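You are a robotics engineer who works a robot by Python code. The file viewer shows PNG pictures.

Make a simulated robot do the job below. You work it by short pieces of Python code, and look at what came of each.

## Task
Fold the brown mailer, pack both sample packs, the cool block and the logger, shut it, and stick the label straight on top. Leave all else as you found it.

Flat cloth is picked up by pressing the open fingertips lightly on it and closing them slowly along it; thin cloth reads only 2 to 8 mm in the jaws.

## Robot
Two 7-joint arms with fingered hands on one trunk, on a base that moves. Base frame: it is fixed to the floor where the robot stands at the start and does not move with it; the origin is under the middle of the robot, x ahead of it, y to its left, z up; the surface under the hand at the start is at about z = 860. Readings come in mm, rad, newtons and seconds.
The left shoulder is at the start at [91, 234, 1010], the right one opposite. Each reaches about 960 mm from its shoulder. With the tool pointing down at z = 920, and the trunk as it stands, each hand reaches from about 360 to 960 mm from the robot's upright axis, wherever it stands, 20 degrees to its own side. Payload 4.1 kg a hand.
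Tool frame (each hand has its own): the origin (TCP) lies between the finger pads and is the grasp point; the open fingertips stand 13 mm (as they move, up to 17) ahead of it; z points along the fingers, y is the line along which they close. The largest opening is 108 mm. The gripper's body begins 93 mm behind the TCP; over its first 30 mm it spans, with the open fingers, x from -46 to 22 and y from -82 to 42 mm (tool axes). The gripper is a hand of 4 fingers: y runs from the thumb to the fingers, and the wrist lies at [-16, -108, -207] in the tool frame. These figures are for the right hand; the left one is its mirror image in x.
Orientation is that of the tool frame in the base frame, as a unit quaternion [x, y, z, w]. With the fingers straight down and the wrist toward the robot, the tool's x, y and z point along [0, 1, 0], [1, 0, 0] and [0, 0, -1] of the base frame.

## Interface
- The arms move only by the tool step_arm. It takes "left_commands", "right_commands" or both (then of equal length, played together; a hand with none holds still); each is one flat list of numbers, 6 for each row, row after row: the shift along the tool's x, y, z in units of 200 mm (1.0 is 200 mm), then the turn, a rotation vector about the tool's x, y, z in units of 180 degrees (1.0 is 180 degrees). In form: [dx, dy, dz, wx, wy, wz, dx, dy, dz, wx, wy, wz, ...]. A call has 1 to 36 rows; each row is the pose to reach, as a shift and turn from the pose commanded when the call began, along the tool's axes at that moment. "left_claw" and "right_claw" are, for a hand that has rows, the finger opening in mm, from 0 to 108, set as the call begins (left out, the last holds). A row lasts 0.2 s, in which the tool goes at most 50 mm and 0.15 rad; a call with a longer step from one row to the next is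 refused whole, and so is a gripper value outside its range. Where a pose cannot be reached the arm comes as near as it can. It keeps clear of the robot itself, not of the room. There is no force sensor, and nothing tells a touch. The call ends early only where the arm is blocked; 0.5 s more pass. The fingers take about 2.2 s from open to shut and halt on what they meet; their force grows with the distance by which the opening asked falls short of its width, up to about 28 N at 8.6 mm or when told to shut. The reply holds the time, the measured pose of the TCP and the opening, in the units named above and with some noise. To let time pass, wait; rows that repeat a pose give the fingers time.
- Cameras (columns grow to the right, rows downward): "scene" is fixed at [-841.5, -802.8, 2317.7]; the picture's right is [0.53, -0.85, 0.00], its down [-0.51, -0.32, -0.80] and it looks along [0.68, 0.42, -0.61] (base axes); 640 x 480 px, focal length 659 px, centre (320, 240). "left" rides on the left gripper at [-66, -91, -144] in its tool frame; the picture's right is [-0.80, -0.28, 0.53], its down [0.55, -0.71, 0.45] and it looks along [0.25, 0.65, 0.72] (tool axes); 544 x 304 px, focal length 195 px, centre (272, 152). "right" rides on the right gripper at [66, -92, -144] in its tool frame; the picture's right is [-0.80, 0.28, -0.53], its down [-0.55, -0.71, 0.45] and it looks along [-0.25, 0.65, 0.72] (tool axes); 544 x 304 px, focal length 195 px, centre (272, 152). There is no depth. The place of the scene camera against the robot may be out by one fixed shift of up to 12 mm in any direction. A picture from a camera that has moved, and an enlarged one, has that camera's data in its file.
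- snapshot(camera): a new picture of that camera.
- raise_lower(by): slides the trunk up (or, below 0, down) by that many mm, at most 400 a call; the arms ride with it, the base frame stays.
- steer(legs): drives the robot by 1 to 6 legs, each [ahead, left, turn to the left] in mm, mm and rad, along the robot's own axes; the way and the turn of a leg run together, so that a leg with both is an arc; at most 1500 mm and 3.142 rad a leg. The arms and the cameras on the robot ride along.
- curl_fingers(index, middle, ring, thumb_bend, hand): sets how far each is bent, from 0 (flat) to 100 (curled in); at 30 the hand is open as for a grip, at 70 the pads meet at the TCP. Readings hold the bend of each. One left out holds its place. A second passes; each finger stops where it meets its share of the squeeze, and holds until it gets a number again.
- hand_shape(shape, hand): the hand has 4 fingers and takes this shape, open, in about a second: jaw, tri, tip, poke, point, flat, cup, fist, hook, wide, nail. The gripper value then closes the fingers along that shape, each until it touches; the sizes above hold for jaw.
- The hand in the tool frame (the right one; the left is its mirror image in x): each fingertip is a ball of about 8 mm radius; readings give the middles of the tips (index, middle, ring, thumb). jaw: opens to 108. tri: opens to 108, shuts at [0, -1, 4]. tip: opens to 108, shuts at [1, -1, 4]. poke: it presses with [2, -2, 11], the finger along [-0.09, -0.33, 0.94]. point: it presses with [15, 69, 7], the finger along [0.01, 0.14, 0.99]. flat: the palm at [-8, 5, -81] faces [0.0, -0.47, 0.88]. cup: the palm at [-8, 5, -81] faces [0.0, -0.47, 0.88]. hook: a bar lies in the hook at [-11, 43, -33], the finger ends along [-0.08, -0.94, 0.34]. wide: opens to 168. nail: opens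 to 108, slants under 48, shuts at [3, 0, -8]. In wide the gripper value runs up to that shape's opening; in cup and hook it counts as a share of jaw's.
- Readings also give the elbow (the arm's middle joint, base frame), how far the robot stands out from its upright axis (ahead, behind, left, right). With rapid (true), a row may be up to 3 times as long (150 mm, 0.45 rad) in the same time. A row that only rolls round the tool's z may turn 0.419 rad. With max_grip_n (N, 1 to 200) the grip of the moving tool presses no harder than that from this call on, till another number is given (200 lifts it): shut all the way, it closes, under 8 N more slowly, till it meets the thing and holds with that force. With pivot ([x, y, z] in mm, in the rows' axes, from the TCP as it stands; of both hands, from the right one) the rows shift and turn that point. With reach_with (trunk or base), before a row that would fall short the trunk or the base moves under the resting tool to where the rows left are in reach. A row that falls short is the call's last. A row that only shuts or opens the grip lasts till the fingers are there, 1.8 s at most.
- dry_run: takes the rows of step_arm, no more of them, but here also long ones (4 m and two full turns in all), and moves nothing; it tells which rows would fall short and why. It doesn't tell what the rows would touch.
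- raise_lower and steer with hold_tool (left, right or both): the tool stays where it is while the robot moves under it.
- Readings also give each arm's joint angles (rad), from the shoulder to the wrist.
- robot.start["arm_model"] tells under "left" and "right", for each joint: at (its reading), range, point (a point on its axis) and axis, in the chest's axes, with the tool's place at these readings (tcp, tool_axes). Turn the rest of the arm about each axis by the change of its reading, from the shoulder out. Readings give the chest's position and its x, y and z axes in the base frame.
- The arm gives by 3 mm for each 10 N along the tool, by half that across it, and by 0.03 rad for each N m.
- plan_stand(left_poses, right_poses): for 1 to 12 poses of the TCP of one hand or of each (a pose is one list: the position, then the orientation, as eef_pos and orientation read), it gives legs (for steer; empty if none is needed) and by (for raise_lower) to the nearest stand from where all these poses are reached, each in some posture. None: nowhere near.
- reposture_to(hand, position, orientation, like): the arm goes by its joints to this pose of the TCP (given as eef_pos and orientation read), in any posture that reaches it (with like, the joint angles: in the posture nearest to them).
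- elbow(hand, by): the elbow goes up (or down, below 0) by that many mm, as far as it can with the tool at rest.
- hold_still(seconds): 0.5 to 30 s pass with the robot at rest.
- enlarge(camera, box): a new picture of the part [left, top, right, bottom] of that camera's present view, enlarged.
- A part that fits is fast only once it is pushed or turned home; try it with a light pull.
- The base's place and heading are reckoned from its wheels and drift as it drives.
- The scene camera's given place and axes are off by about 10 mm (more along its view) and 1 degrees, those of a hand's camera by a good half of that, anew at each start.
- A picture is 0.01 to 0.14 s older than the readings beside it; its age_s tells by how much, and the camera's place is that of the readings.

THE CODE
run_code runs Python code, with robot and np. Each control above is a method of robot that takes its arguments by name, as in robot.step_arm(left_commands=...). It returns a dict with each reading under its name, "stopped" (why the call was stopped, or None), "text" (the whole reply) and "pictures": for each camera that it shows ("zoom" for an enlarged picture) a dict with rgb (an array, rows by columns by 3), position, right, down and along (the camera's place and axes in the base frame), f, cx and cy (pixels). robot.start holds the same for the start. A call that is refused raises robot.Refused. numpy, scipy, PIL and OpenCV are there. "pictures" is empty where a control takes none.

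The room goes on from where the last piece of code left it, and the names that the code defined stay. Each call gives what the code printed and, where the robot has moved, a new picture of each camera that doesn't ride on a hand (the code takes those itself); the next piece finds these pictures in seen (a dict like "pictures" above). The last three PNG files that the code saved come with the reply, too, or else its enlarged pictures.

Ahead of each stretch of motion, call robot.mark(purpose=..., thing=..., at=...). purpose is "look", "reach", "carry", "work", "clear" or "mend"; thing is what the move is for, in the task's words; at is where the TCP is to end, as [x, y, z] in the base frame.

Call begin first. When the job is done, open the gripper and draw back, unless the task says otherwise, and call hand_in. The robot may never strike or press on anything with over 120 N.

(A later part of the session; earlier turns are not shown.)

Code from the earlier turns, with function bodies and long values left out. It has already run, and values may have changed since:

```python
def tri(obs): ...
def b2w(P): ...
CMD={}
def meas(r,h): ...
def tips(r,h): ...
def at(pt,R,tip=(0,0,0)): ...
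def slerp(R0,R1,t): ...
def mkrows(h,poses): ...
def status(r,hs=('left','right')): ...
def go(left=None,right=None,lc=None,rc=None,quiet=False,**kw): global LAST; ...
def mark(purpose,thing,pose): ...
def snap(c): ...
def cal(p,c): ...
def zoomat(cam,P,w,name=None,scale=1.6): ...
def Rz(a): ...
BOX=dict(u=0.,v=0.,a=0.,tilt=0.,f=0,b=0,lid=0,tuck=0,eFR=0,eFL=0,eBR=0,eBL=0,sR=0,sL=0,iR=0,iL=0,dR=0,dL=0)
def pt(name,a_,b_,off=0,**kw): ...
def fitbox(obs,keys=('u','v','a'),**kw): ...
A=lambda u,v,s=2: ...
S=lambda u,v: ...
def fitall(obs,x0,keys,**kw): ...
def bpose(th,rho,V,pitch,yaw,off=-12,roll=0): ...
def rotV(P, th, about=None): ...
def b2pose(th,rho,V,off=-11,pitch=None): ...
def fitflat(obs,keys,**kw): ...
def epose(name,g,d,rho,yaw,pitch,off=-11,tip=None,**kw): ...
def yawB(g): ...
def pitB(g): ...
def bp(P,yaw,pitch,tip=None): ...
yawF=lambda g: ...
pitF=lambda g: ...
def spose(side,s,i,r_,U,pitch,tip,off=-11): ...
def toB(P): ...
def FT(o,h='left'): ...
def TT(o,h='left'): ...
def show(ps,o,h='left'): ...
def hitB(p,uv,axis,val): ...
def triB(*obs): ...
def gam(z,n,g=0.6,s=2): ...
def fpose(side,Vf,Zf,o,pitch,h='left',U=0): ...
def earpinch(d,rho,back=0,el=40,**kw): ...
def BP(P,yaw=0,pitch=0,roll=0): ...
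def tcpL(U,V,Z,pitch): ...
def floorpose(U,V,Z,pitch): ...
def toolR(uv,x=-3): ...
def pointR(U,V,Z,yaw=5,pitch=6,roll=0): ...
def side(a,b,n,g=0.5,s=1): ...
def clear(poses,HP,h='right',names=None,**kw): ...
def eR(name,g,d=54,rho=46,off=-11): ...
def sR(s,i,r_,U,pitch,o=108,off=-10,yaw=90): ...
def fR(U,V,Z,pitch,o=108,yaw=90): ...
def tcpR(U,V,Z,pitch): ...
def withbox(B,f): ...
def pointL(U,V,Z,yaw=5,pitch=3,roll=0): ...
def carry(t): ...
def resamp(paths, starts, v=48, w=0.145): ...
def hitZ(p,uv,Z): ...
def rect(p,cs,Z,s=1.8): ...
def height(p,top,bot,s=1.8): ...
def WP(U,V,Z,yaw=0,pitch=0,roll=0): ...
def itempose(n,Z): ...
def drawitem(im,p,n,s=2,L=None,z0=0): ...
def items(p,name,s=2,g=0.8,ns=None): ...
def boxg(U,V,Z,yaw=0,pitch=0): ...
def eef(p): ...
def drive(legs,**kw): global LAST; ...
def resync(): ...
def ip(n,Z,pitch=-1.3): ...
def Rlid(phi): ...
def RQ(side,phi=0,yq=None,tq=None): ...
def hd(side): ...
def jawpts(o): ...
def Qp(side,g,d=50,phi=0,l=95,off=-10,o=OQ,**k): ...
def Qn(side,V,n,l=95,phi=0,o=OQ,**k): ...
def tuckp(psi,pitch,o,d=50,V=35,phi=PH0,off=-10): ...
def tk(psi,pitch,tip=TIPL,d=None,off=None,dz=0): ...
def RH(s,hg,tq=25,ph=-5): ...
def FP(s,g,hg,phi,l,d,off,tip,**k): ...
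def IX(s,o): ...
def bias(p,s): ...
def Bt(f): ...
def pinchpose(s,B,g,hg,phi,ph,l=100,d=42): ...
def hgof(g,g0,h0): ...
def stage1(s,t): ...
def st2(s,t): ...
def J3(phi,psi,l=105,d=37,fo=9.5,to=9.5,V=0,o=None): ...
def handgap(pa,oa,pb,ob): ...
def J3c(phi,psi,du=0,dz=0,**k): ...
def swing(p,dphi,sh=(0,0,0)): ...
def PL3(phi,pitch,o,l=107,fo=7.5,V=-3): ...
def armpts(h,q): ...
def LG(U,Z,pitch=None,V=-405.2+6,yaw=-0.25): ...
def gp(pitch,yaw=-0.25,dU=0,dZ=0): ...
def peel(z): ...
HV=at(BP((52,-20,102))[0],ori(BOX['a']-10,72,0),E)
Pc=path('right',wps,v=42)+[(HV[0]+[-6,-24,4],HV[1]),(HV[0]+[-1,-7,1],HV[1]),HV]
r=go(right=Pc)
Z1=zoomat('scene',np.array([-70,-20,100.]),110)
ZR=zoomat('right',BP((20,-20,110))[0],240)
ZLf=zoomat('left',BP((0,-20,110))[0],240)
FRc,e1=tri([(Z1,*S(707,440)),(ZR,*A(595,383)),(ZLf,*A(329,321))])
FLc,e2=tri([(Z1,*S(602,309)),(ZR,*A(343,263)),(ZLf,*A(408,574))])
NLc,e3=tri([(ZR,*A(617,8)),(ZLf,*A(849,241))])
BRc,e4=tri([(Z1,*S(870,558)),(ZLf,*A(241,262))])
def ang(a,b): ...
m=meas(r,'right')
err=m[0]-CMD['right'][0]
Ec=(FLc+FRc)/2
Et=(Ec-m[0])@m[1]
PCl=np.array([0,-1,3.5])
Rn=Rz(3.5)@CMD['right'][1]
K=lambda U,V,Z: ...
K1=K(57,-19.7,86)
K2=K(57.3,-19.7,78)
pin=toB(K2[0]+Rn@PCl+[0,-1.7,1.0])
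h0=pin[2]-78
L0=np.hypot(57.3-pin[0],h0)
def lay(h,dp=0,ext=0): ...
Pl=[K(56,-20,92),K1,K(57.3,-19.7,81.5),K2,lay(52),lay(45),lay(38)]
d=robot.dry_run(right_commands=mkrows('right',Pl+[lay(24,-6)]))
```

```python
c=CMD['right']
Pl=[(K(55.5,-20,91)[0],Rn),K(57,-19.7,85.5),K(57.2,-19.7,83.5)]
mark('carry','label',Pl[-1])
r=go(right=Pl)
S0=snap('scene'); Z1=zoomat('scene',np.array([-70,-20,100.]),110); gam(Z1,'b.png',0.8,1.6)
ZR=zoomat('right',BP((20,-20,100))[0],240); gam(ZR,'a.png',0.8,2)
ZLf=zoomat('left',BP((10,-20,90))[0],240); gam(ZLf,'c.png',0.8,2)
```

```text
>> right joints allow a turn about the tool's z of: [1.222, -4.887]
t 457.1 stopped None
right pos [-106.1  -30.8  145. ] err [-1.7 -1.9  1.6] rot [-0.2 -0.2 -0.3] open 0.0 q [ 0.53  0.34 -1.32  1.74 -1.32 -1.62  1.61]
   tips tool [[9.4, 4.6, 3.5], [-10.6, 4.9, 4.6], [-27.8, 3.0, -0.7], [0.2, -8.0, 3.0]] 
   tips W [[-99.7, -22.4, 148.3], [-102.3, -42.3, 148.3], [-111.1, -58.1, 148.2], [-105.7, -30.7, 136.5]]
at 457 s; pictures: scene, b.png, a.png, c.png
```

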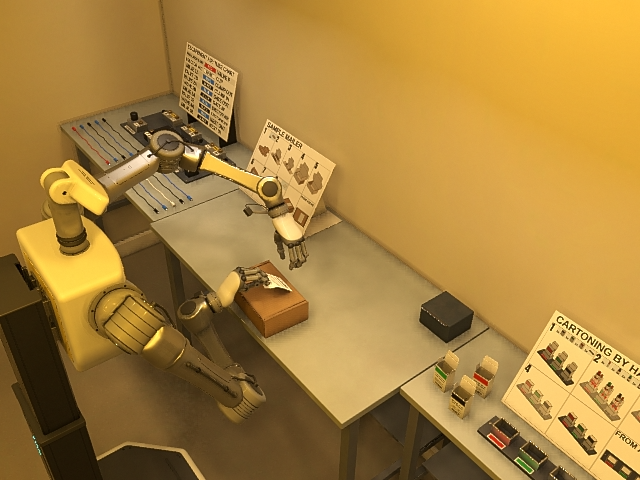

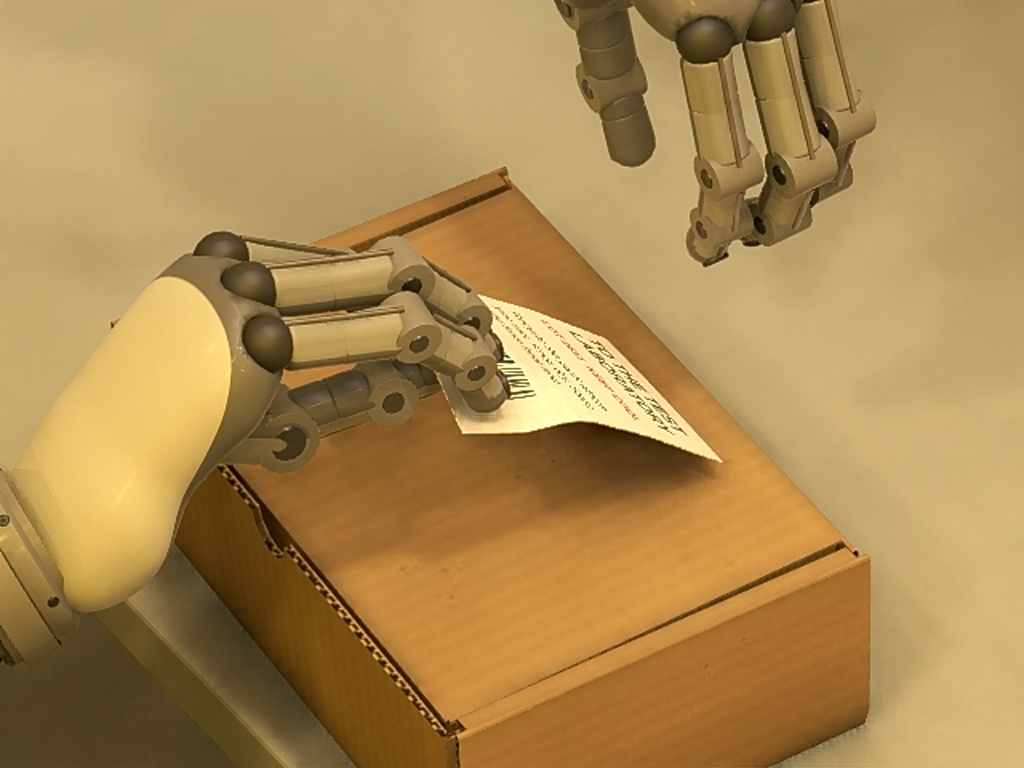

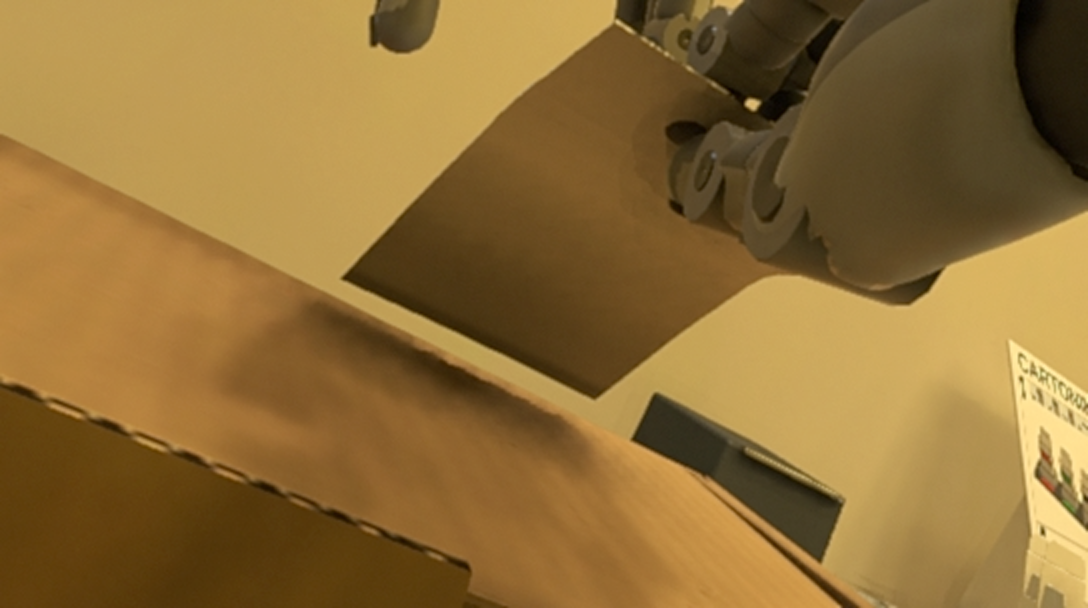

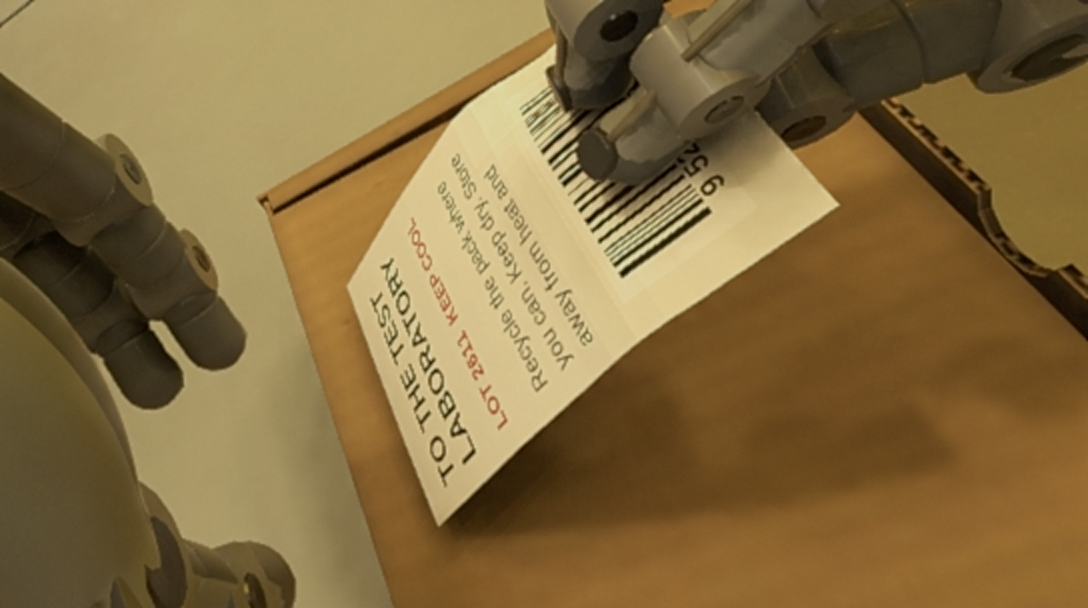

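```python
FRc,e1=tri([(Z1,*S(721,461)),(ZR,*A(595,398)),(ZLf,*A(347,287))])
FLc,e2=tri([(Z1,*S(606,336)),(ZR,*A(342,278)),(ZLf,*A(440,526))])
NLc,e3=tri([(ZR,*A(615,22)),(ZLf,*A(839,206))])
for n,X,e in(('FR',FRc,e1),('FL',FLc,e2),('NL',NLc,e3)): print(n,toB(X).round(1),np.round(e,1))
print('far edge yaw/roll/len',ang(FLc,FRc)); d=toB(FLc)-toB(NLc); print('left edge yaw',np.degrees(np.arctan2(d[1],d[0])))
print('back edge left cam',[hitB(ZLf,uv,2,77) for uv in(A(270,218),A(395,605))],'scene',[hitB(Z1,uv,2,77) for uv in(S(513,185),S(843,541))])
print('right wall outer edge in scene',[hitB(Z1,uv,2,76) for uv in(S(870,558),S(459,738))])
```

```text
FR [ 56.6 -58.8  84.5] [0.7 1.3 1.5]
FL [57.1 16.6 83.4] [1.3 1.3 2.1]
NL [-36.   18.3 147.3] [1.1 1.1]
far edge yaw/roll/len (np.float64(-0.4), np.float64(-0.9), np.float64(75.4))
left edge yaw -1.0451929798792736
back edge left cam [array([  74. , -103.1,   77. ]), array([74.9, 29.9, 77. ])] scene [array([ 76.5, 109.3,  77. ]), array([  74.5, -107. ,   77. ])]
right wall outer edge in scene [array([  78.1, -117.8,   76. ]), array([ -76.9, -116.2,   76. ])]
at 457 s; pictures: none, as the robot has not moved
```

```python
sh=Rz(BOX['a'])@np.array([1.0,1.2,-1.2])
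def s_(p): return (p[0]+sh,p[1])
Pl=[s_(K(57.3,-19.7,81)),s_(K(57.3,-19.7,78)),s_(lay(53)),s_(lay(46,0,0.3)),s_(lay(39,0,0.6))]
mark('carry','label',Pl[-1])
r=go(right=Pl)
S0=snap('scene'); Z1=zoomat('scene',np.array([-70,-20,100.]),110); gam(Z1,'b.png',0.8,1.6)
ZR=zoomat('right',BP((20,-20,90))[0],240); gam(ZR,'a.png',0.8,2)
ZLf=zoomat('left',BP((10,-20,90))[0],240); gam(ZLf,'c.png',0.8,2)
```

```text
>> right joints allow a turn about the tool's z of: [1.222, -5.061]
t 458.6 stopped None
right pos [-115.3  -27.9  118.8] err [ 1.1 -1.1  2. ] rot [-0.2 -0.3  0.3] open 0.0 q [ 0.51  0.34 -1.36  1.7  -1.35 -1.63  1.67]
   tips tool [[8.0, 4.4, 4.4], [-8.7, 4.6, 4.0], [-27.8, 3.0, -0.7], [1.0, -8.3, 1.8]] 
   tips W [[-108.4, -21.0, 121.6], [-111.7, -37.4, 122.0], [-120.1, -55.3, 121.9], [-115.9, -26.8, 110.3]]
at 459 s; pictures: scene, b.png, a.png, c.png
```

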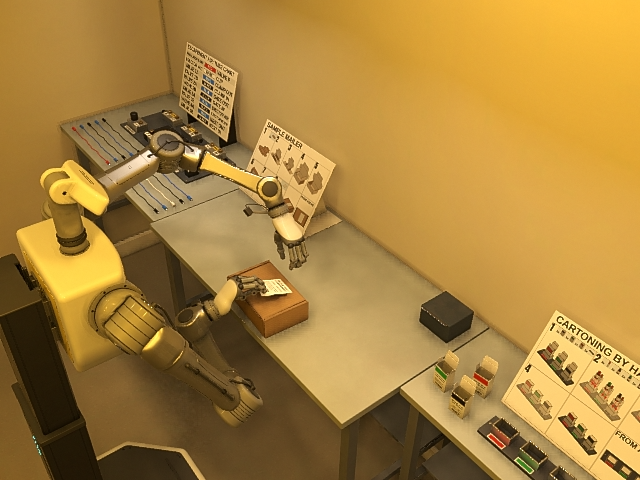

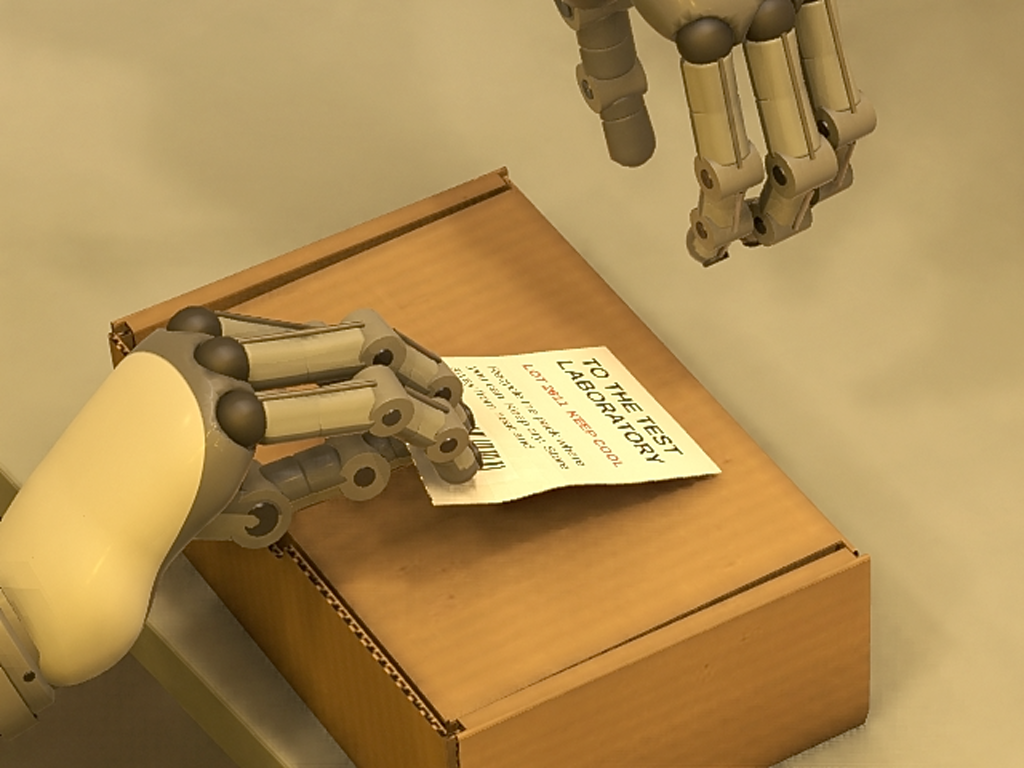

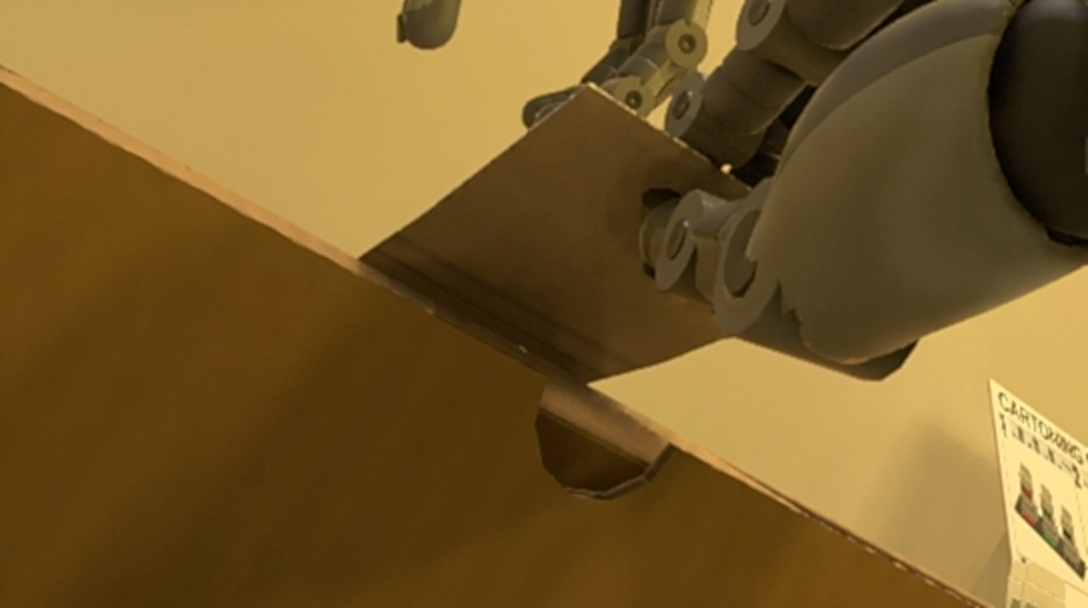

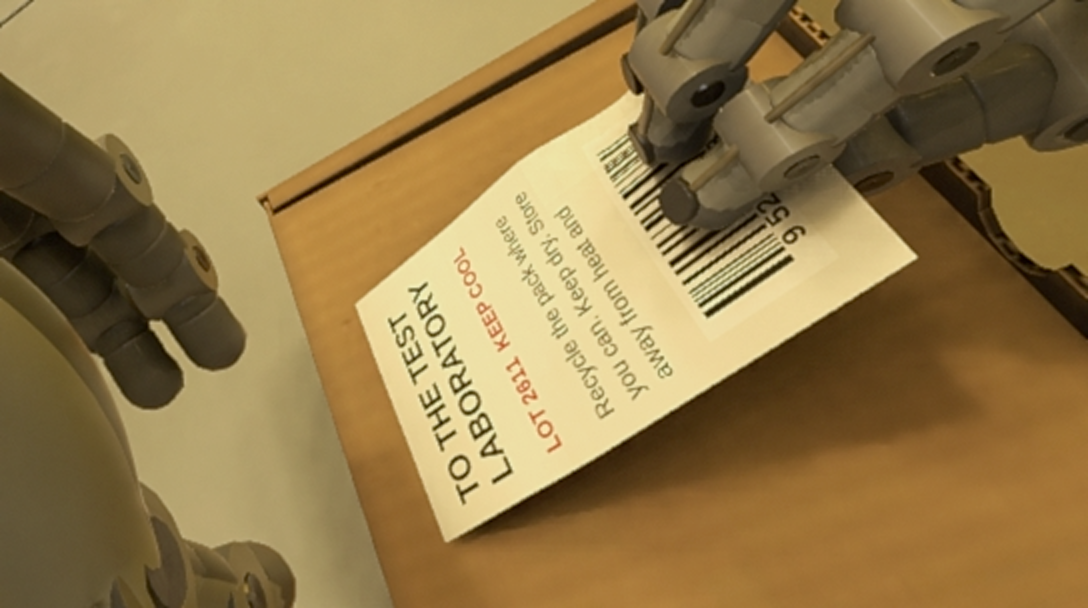

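```python
FRc,e1=tri([(Z1,*S(721,471)),(ZLf,*A(356,305))]); FLc,e2=tri([(Z1,*S(606,346)),(ZLf,*A(449,542))]); NLc,e3=tri([(ZR,*A(589,84)),(ZLf,*A(917,257))])
print(toB(FRc).round(1),toB(FLc).round(1),toB(NLc).round(1),ang(FLc,FRc))
ZT=(toB(FRc)[2]+toB(FLc)[2])/2
LY=-80
def LPs(U,Z,V=-20): 
    p=BP((U+3.6,V-1,Z+3.9),LY); return (p[0]+[-0.3,1.2,1.0],p[1])
LPp=LPs(45,77+8.3-4)
H=np.array(r['left_fingertips']); print([toB(x).round(1).tolist() for x in LPp[0]+H@LPp[1].T])
PLl=[LPs(66,130,-5),LPs(53,113,-16),LPs(46,99),LPs(45,90),LPs(45,85),LPp]
PRr=[s_(lay(34,-1.5,0.8)),s_(lay(30,-3,0.9)),s_(lay(27,-4.5,1)),s_(lay(26,-5.5,1))]
print(handgap(LPp,40,PRr[-1],0),clear([(PRr[-1][0]+[0,-1.2,1.5],PRr[-1][1])],jawpts(0)))
d=robot.dry_run(left_commands=mkrows('left',PLl),right_commands=mkrows('right',PRr+[PRr[-1]]*2)); print(d['text'][:100])
ok=abs(ang(FLc,FRc)[0]+0.5)<1.5 and d['text'].startswith('every row')
if ok:
    mark('work','label',LPp)
    r=go(left=PLl,right=PRr)
    S0=snap('scene'); Z1=zoomat('scene',np.array([-70,-20,100.]),110); gam(Z1,'b.png',0.8,1.6)
    ZLf=cal(snap('left'),'left'); gam(ZLf,'c.png',0.8,2)
```

```text
[ 58.2 -55.8  76.3] [58.6 19.6 75.5] [-47.6  20.  121.8] (np.float64(-0.3), np.float64(-0.6), np.float64(75.5))
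[[44.4, -48.0, 82.3], [62.6, -46.1, 82.7], [79.9, -43.0, 85.9], [45.1, 8.8, 82.4]]
(62, 18, 5) {'f': (8.3, 0, 10), 'lid': (8.0, 0, 10), 'tuck': (10.3, 0, 10)}
every row is in reach
left fingertips at the last pose, as now bent (base frame): [[408.0, 82.0, 942
>> left joints allow a turn about the tool's z of: [6.283, -0.698]
>> right joints allow a turn about the tool's z of: [1.222, -4.887]
t 460.3 stopped None
left pos [-33.8 -35.4  90.1] err [ 0.4 -0.1  3.9] rot [-0.1 -0.1  0. ] open 41.0 q [ 1.5   0.67 -1.81  1.34 -0.77  0.56  2.15]
   tips tool [[-8.9, 26.1, 4.4], [9.7, 27.3, 4.4], [27.2, 28.3, 0.3], [1.9, -28.7, 3.8]] 
   tips W [[-40.0, -62.3, 85.7], [-21.4, -61.5, 85.8], [-3.9, -60.7, 89.9], [-34.9, -6.6, 86.3]]
right pos [-121.2  -28.2  105.5] err [-0.1 -1.7  1.4] rot [ 0.2 -0.1  0.2] open 0.0 q [ 0.48  0.33 -1.35  1.74 -1.28 -1.62  1.63]
   tips tool [[8.0, 4.4, 4.4], [-8.7, 4.6, 4.0], [-27.8, 3.0, -0.7], [1.0, -8.3, 1.8]] 
   tips W [[-114.0, -21.4, 107.7], [-117.3, -37.7, 108.2], [-125.6, -55.6, 108.7], [-122.6, -27.0, 97.2]]
at 460 s; pictures: scene, b.png, c.png
```

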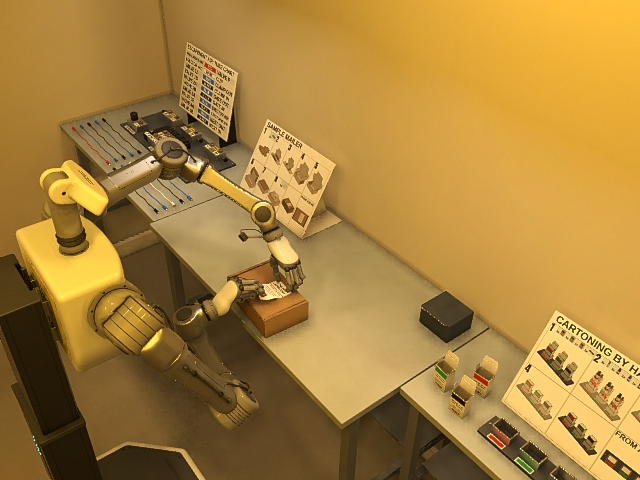

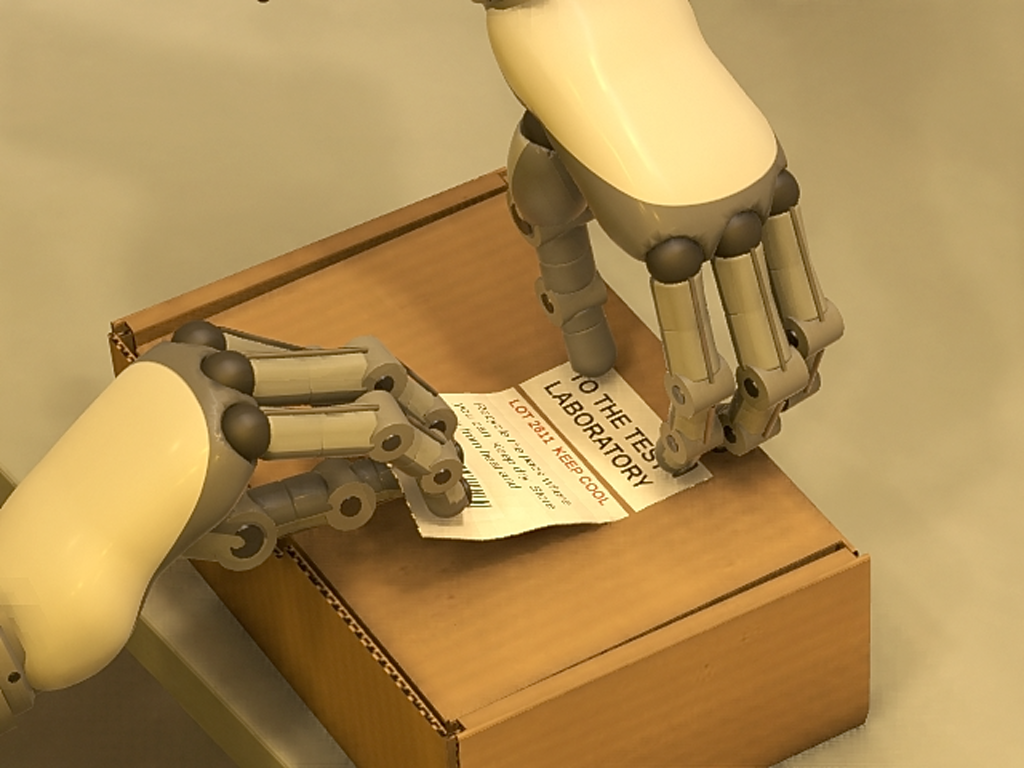

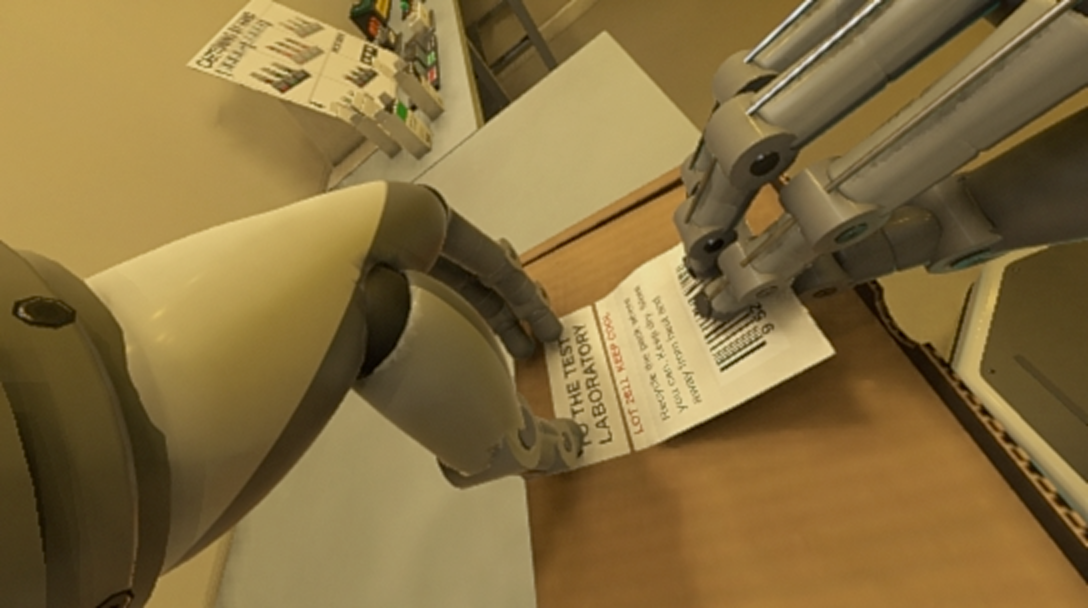

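```python
Z2=zoomat('scene',BP((20,-30,80))[0],50); gam(Z2,'a.png',0.8,1.6)
ZLf=zoomat('left',BP((20,-15,80))[0],130); gam(ZLf,'c.png',0.8,2)
print([hitB(Z1,uv,2,76.5) for uv in(S(712,477),S(633,513),S(518,385))])
```

```text
[array([ 55.1, -56.8,  76.5]), array([ 23.8, -57.5,  76.5]), array([24.3, 17.8, 76.5])]
at 460 s; pictures: a.png, c.png
```

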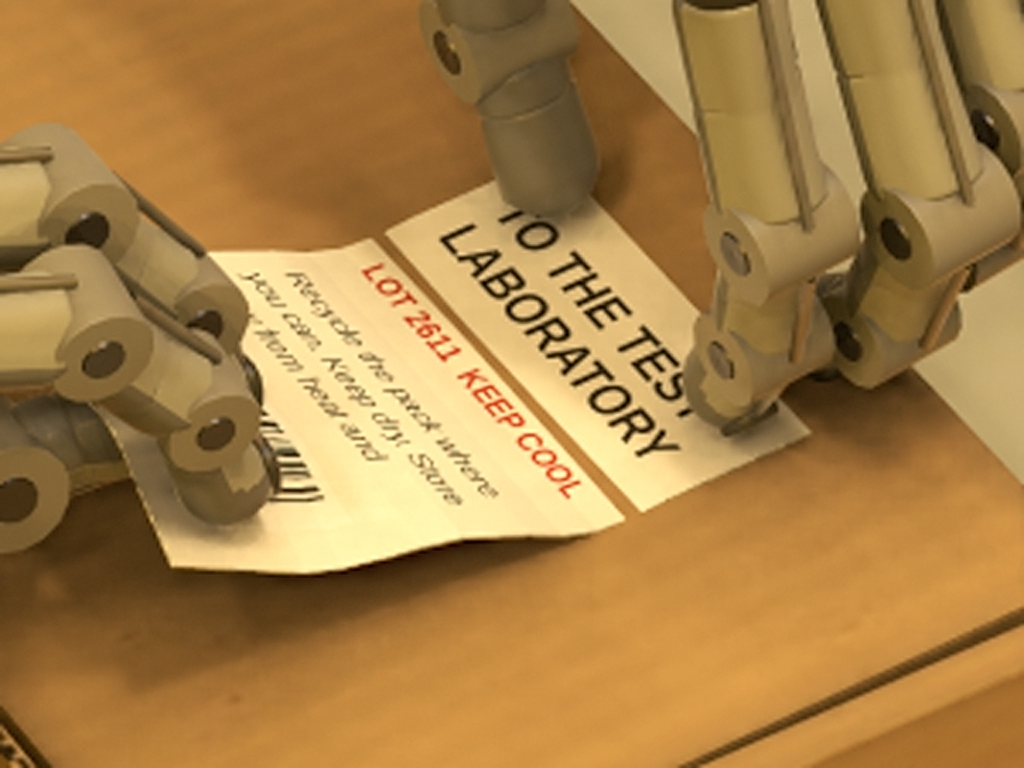

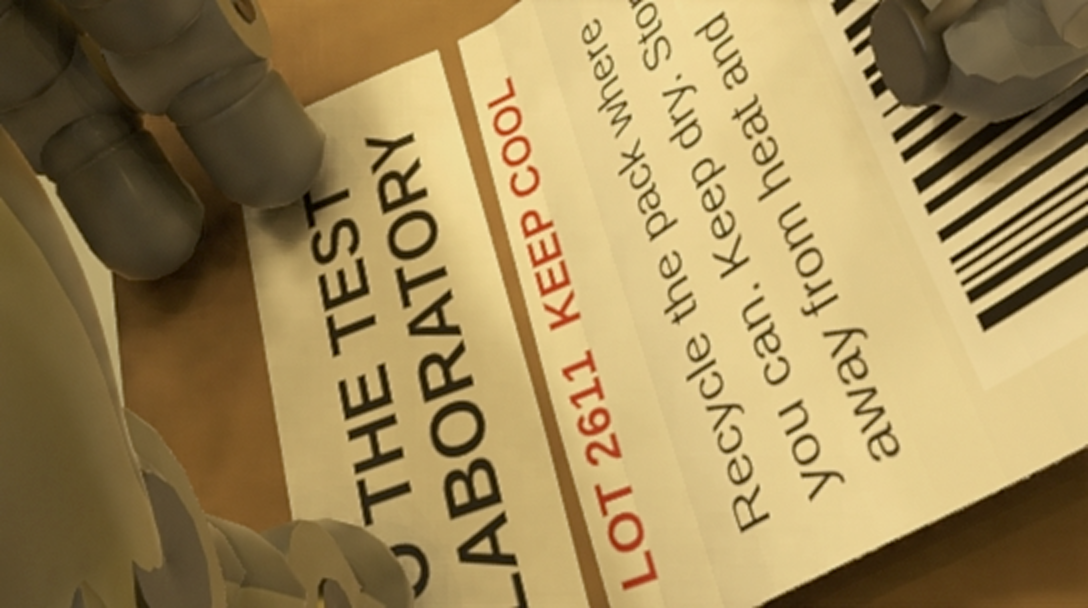

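```python
c=CMD['right']; Rb=Rz(BOX['a'])
PRr=[c]+[(c[0]+Rb@np.array([du,0,dz]),Rlid(dp)@c[1]) for du,dz,dp in((-6,1,-1),(-17,1,-3),(-31,1,-5),(-46,1,-7),(-58,0,-9))]
print([clear([(p[0]+[0,-1.5,1.4],p[1])],jawpts(13)) for p in PRr])
mark('clear','label',PRr[-1])
r=go(right=PRr,rc=13)
S0=snap('scene'); Z1=zoomat('scene',np.array([-90,-20,90.]),110); gam(Z1,'b.png',0.8,1.6)
ZLf=cal(snap('left'),'left'); gam(ZLf,'c.png',0.8,2)
ZR=zoomat('right',BP((-20,-20,85))[0],240); gam(ZR,'a.png',0.8,2)
```

```text
[{'f': (3.5, 0, 10), 'lid': (3.4, 0, 10), 'tuck': (5.3, 0, 10)}, {'f': (2.1, 0, 10), 'lid': (5.2, 0, 10), 'tuck': (6.2, 0, 10)}, {'f': (5.0, 0, 10), 'lid': (9.3, 0, 9), 'tuck': (11.0, 0, 10)}, {'f': (7.5, 0, 9), 'lid': (9.8, 0, 9), 'tuck': (10.9, 0, 9)}, {'f': (9.2, 0, 9), 'lid': (14.9, 0, 9), 'tuck': (15.2, 0, 9)}, {'f': (17.1, 0, 9), 'lid': (23.4, 0, 9), 'tuck': (23.2, 0, 9)}]
>> right joints allow a turn about the tool's z of: [1.047, -4.887]
t 463.5 stopped None
right pos [-180.2  -24.4  103.9] err [-1.3 -2.1 -0.2] rot [ 0.3 -0.3  0.5] open 15.3 q [ 0.39  0.3  -1.38  1.91 -1.24 -1.68  1.45]
   tips tool [[8.1, 14.2, 4.7], [-8.9, 14.0, 4.3], [-28.2, 13.5, -0.5], [-0.4, -17.6, 2.1]] 
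   tips W [[-167.4, -18.2, 113.2], [-170.8, -34.8, 113.7], [-178.3, -53.1, 116.2], [-187.8, -23.8, 87.9]]
at 464 s; pictures: scene, b.png, c.png, a.png
```

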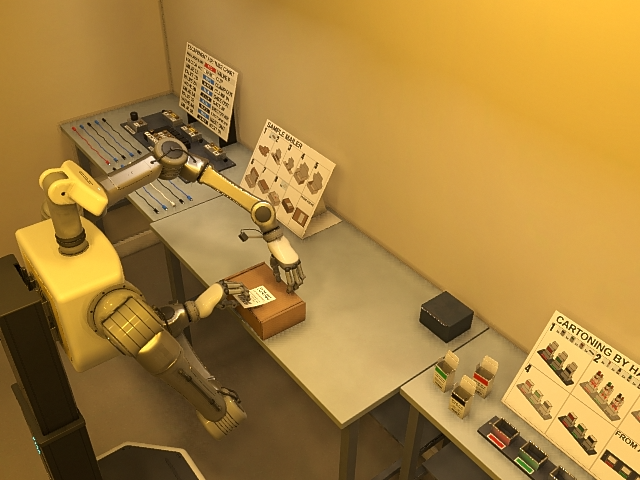

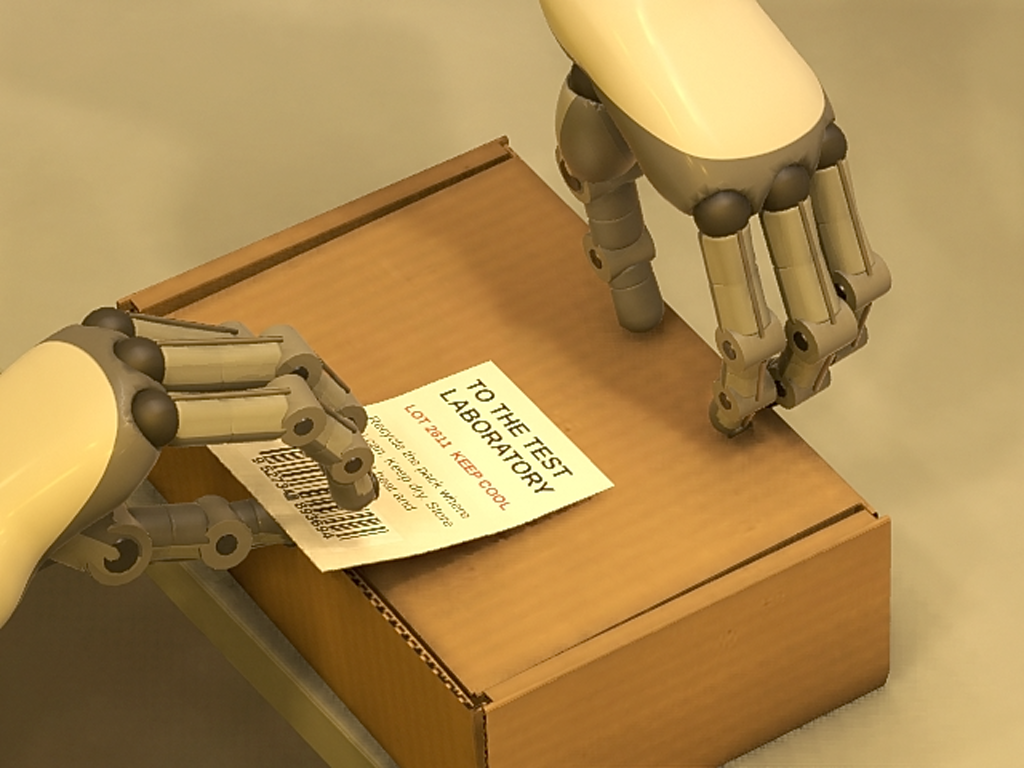

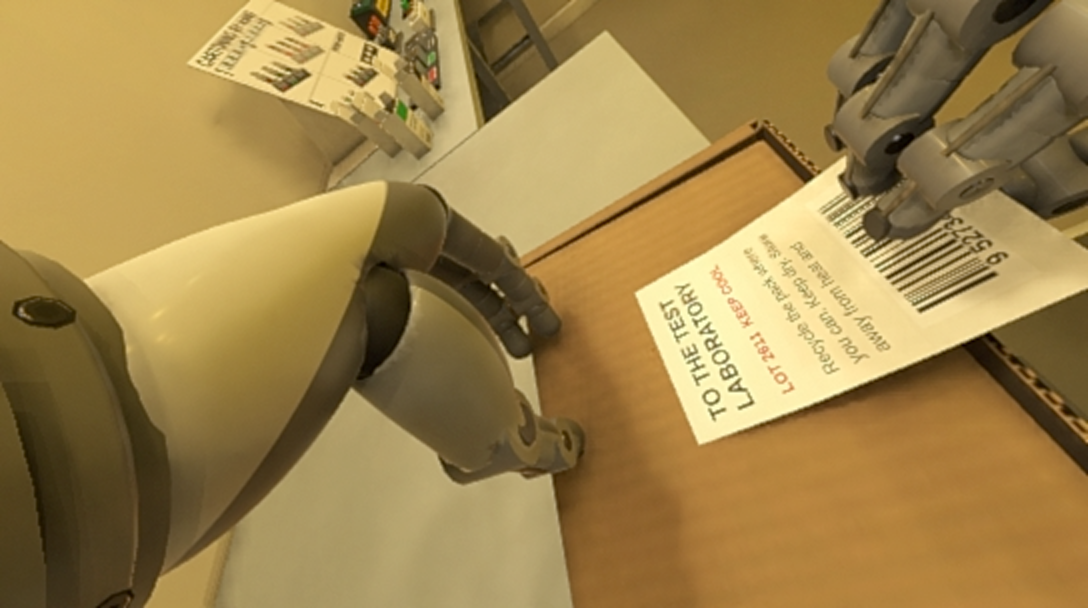

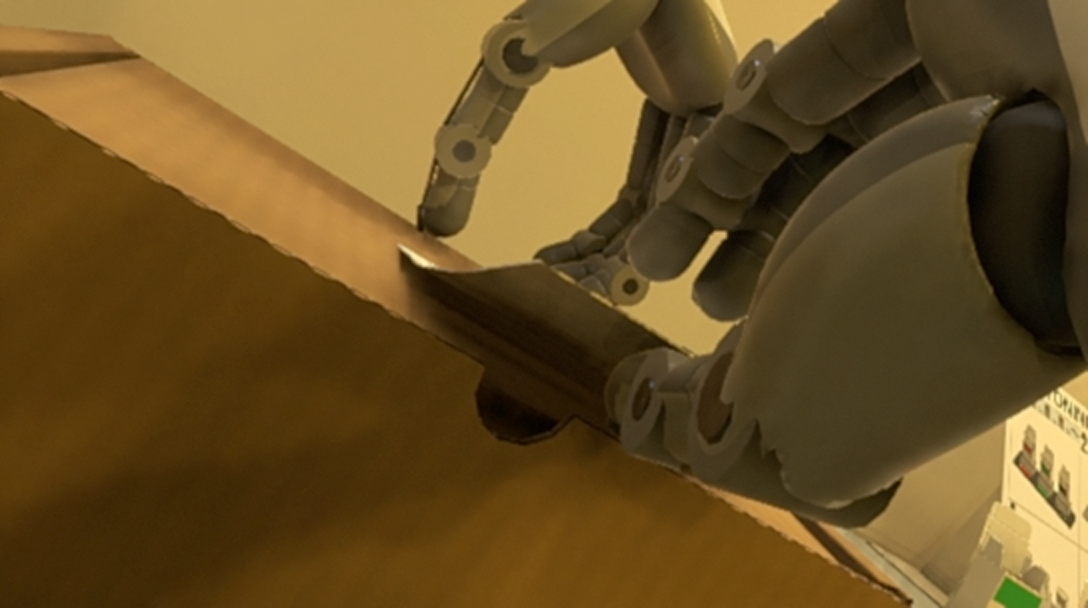

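```python
tp=tips(r,'right')
Z2=zoomat('scene',tp[3]+[10,0,8],40); gam(Z2,'a.png',0.7,1.6)
ZR2=zoomat('right',tp[3]+[5,10,5],100); gam(ZR2,'b.png',0.5,2)
ZL3=zoomat('left',tp[3]+[10,0,8],110); gam(ZL3,'c.png',0.8,2)
obs=[(Z1,'sL',-78,192,S(118,301)),(Z1,'sL',78,192,S(506,137)),(Z1,'sR',78,-192,S(890,518)),(Z1,'sR',-78,-192,S(485,712)),(Z1,'sR',78,-116.5,S(887,680)),(ZLf,'sR',-78,-192,A(757,121))]
fb=fitbox(obs,('u','v','a')); BOX.update(fb)
print([pt('base',a_,b_).round() for a_ in(-79,79) for b_ in (-119,119)])
FRc,e1=tri([(Z1,*S(613,485)),(ZLf,*A(635,293))]); FLc,e2=tri([(Z1,*S(491,361)),(ZLf,*A(699,444)),(ZR,*A(399,244))]); NLc,e3=tri([(Z1,*S(207,447)),(ZR,*A(539,260))])
print(toB(FRc).round(1),toB(FLc).round(1),toB(NLc).round(1),e1,e2,e3,ang(FLc,FRc))
print('right tips',[toB(t).round(1).tolist() for t in tp]); print('left tips',[toB(t).round(1).tolist() for t in tips(r,'left')]); status(r,['left'])
```

```text
{'u': np.float64(-94.3), 'v': np.float64(-12.0), 'a': np.float64(-2.4)} res [1.7 1.7 2.2 2.5 1.2 3.4]
[array([-178., -128.,    2.]), array([-168.,  110.,    2.]), array([ -20., -134.,    2.]), array([-10., 104.,   2.])]
[ 12.7 -50.8  74.4] [11.2 23.6 76. ] [-97.9  19.7  98.5] [0.956933085103116, 0.9569330851031841] [1.261732672967429, 2.123495610475998, 1.349214384929952] [1.5776263921657485, 1.5776263921656692] (np.float64(1.2), np.float64(1.2), np.float64(74.4))
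right tips [[-72.8, -9.2, 113.2], [-75.5, -26.0, 113.7], [-82.3, -44.5, 116.2], [-92.9, -15.7, 87.9]]
left tips [[56.1, -52.1, 86.8], [75.6, -47.4, 86.3], [92.2, -45.3, 90.1], [58.8, 7.4, 86.6]]
t 463.5 stopped None
left pos [-34.1 -35.9  90.4] err [ 0.1 -0.6  4.2] rot [ 0.  -0.1  0.1] open 41.3 q [ 1.5   0.67 -1.81  1.34 -0.77  0.56  2.15]
   tips tool [[-9.5, 29.7, 3.6], [10.4, 27.9, 4.1], [27.2, 28.3, 0.3], [1.9, -28.7, 3.8]] 
   tips W [[-40.4, -66.4, 86.8], [-20.8, -62.5, 86.3], [-4.0, -61.2, 90.1], [-35.2, -7.1, 86.6]]
at 464 s; pictures: a.png, b.png, c.png
```

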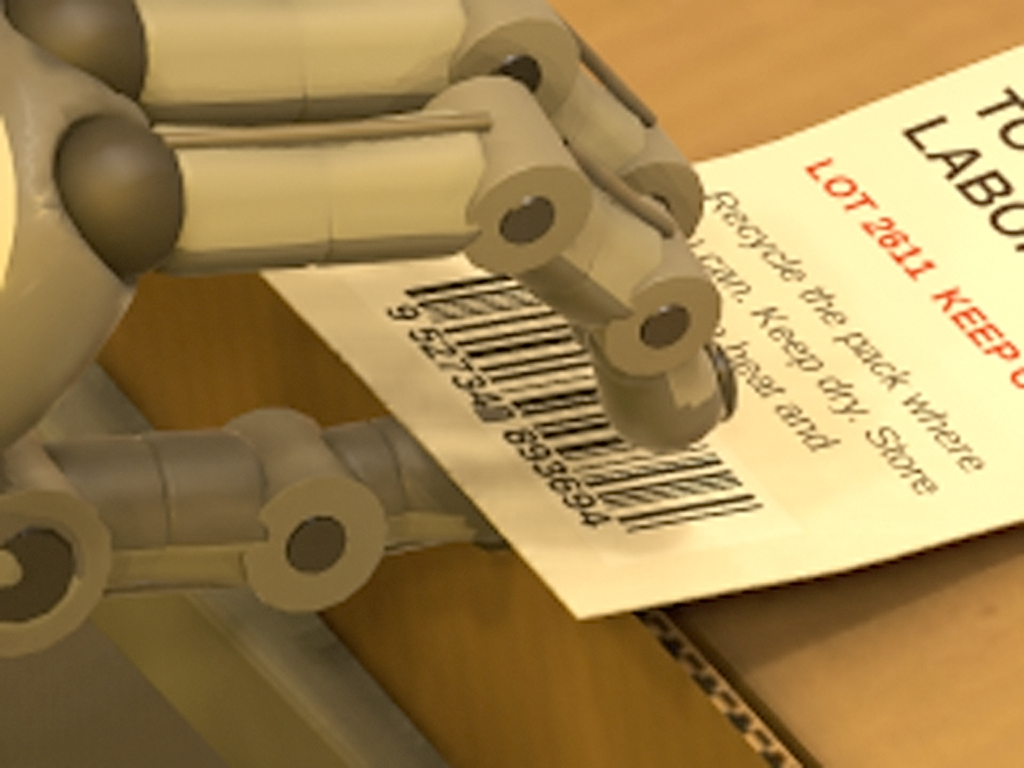

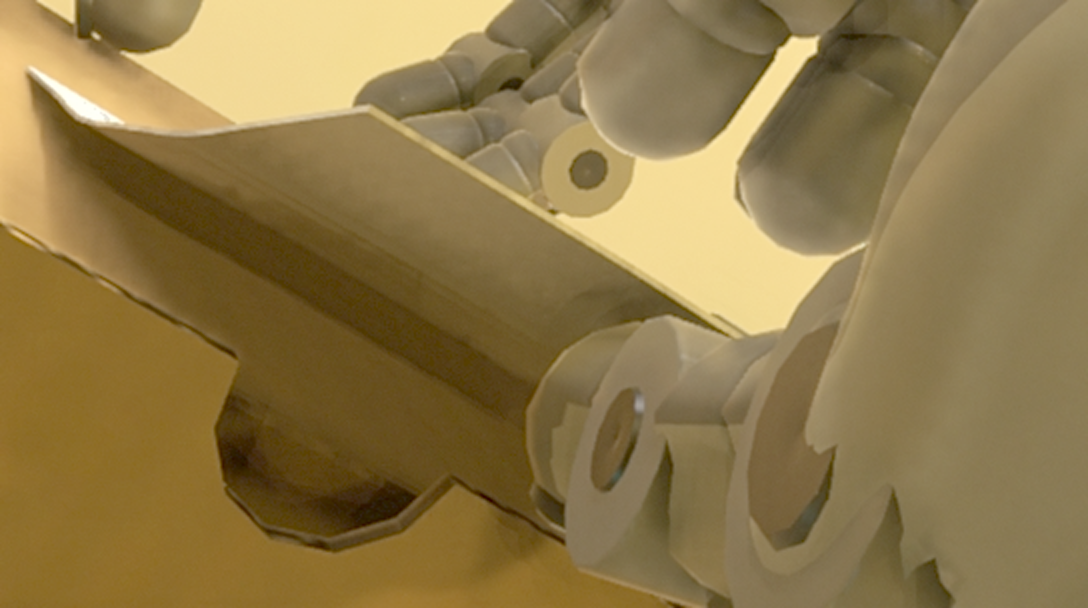

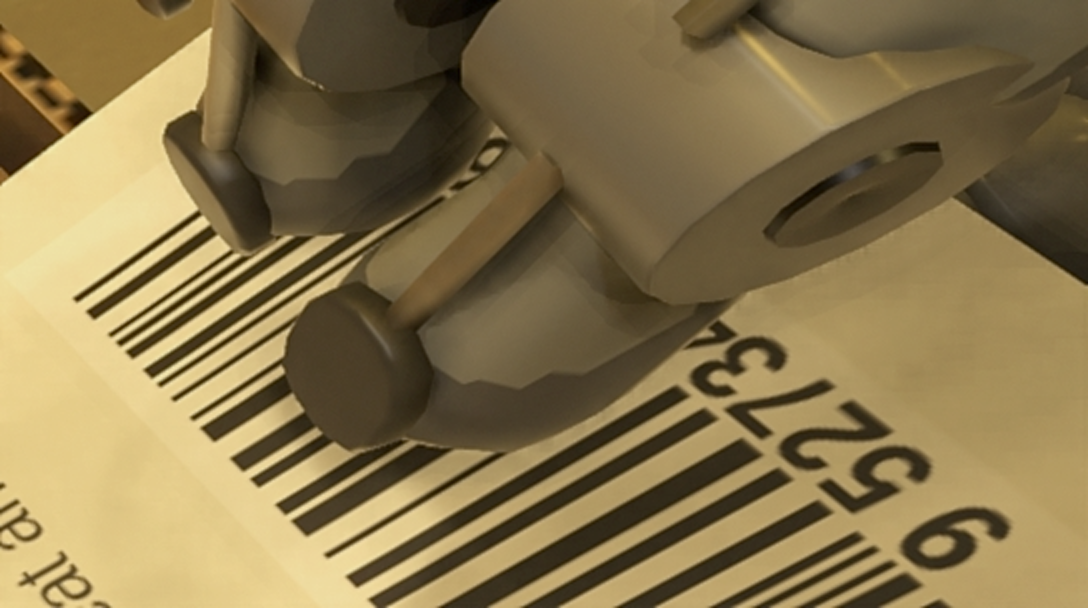

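```python
c=CMD['right']
Rn2=Rz(BOX['a']+4.1)@Rn
tgt=(c[0]+np.array([14,-3,60.]),Rn2)
PRr=[(c[0]+(tgt[0]-c[0])*np.array([fu,fu,f]),slerp(c[1],tgt[1],g)) for fu,f,g in((0,0.06,0.05),(0.1,0.2,0.2),(0.3,0.4,0.45),(0.6,0.62,0.7),(0.85,0.84,0.9),(1,1,1))]
print([clear([(p[0]+[0,-1.5,1],p[1])],jawpts(8)) for p in PRr])
mark('mend','label',tgt)
r=go(right=PRr,rc=0,max_grip_n=5)
S0=snap('scene'); Z1=zoomat('scene',np.array([-100,-20,100.]),120); gam(Z1,'b.png',0.8,1.6)
ZR=zoomat('right',BP((-20,-20,110))[0],240); gam(ZR,'a.png',0.8,2)
```

```text
[{'f': (12.4, 0, 9), 'lid': (17.7, 0, 9), 'tuck': (18.2, 0, 9)}, {'f': (19.9, 0, 9), 'lid': (24.6, 0, 9)}, {}, {}, {}, {}]
>> right joints allow a turn about the tool's z of: [1.222, -4.887]
t 465.3 stopped None
right pos [-166.1  -28.2  165.4] err [-1.2 -2.9  1.3] rot [-0.   0.1 -0.1] open 1.7 q [ 0.48  0.34 -1.38  1.9  -1.39 -1.66  1.5 ]
   tips tool [[8.9, 0.6, 4.6], [-9.8, 5.3, 3.7], [-28.4, 0.5, 0.5], [0.3, -10.9, 2.0]] 
   tips W [[-160.2, -20.2, 164.5], [-162.5, -38.7, 169.3], [-169.9, -56.4, 165.7], [-167.5, -27.7, 154.4]]
at 465 s; pictures: scene, b.png, a.png
```

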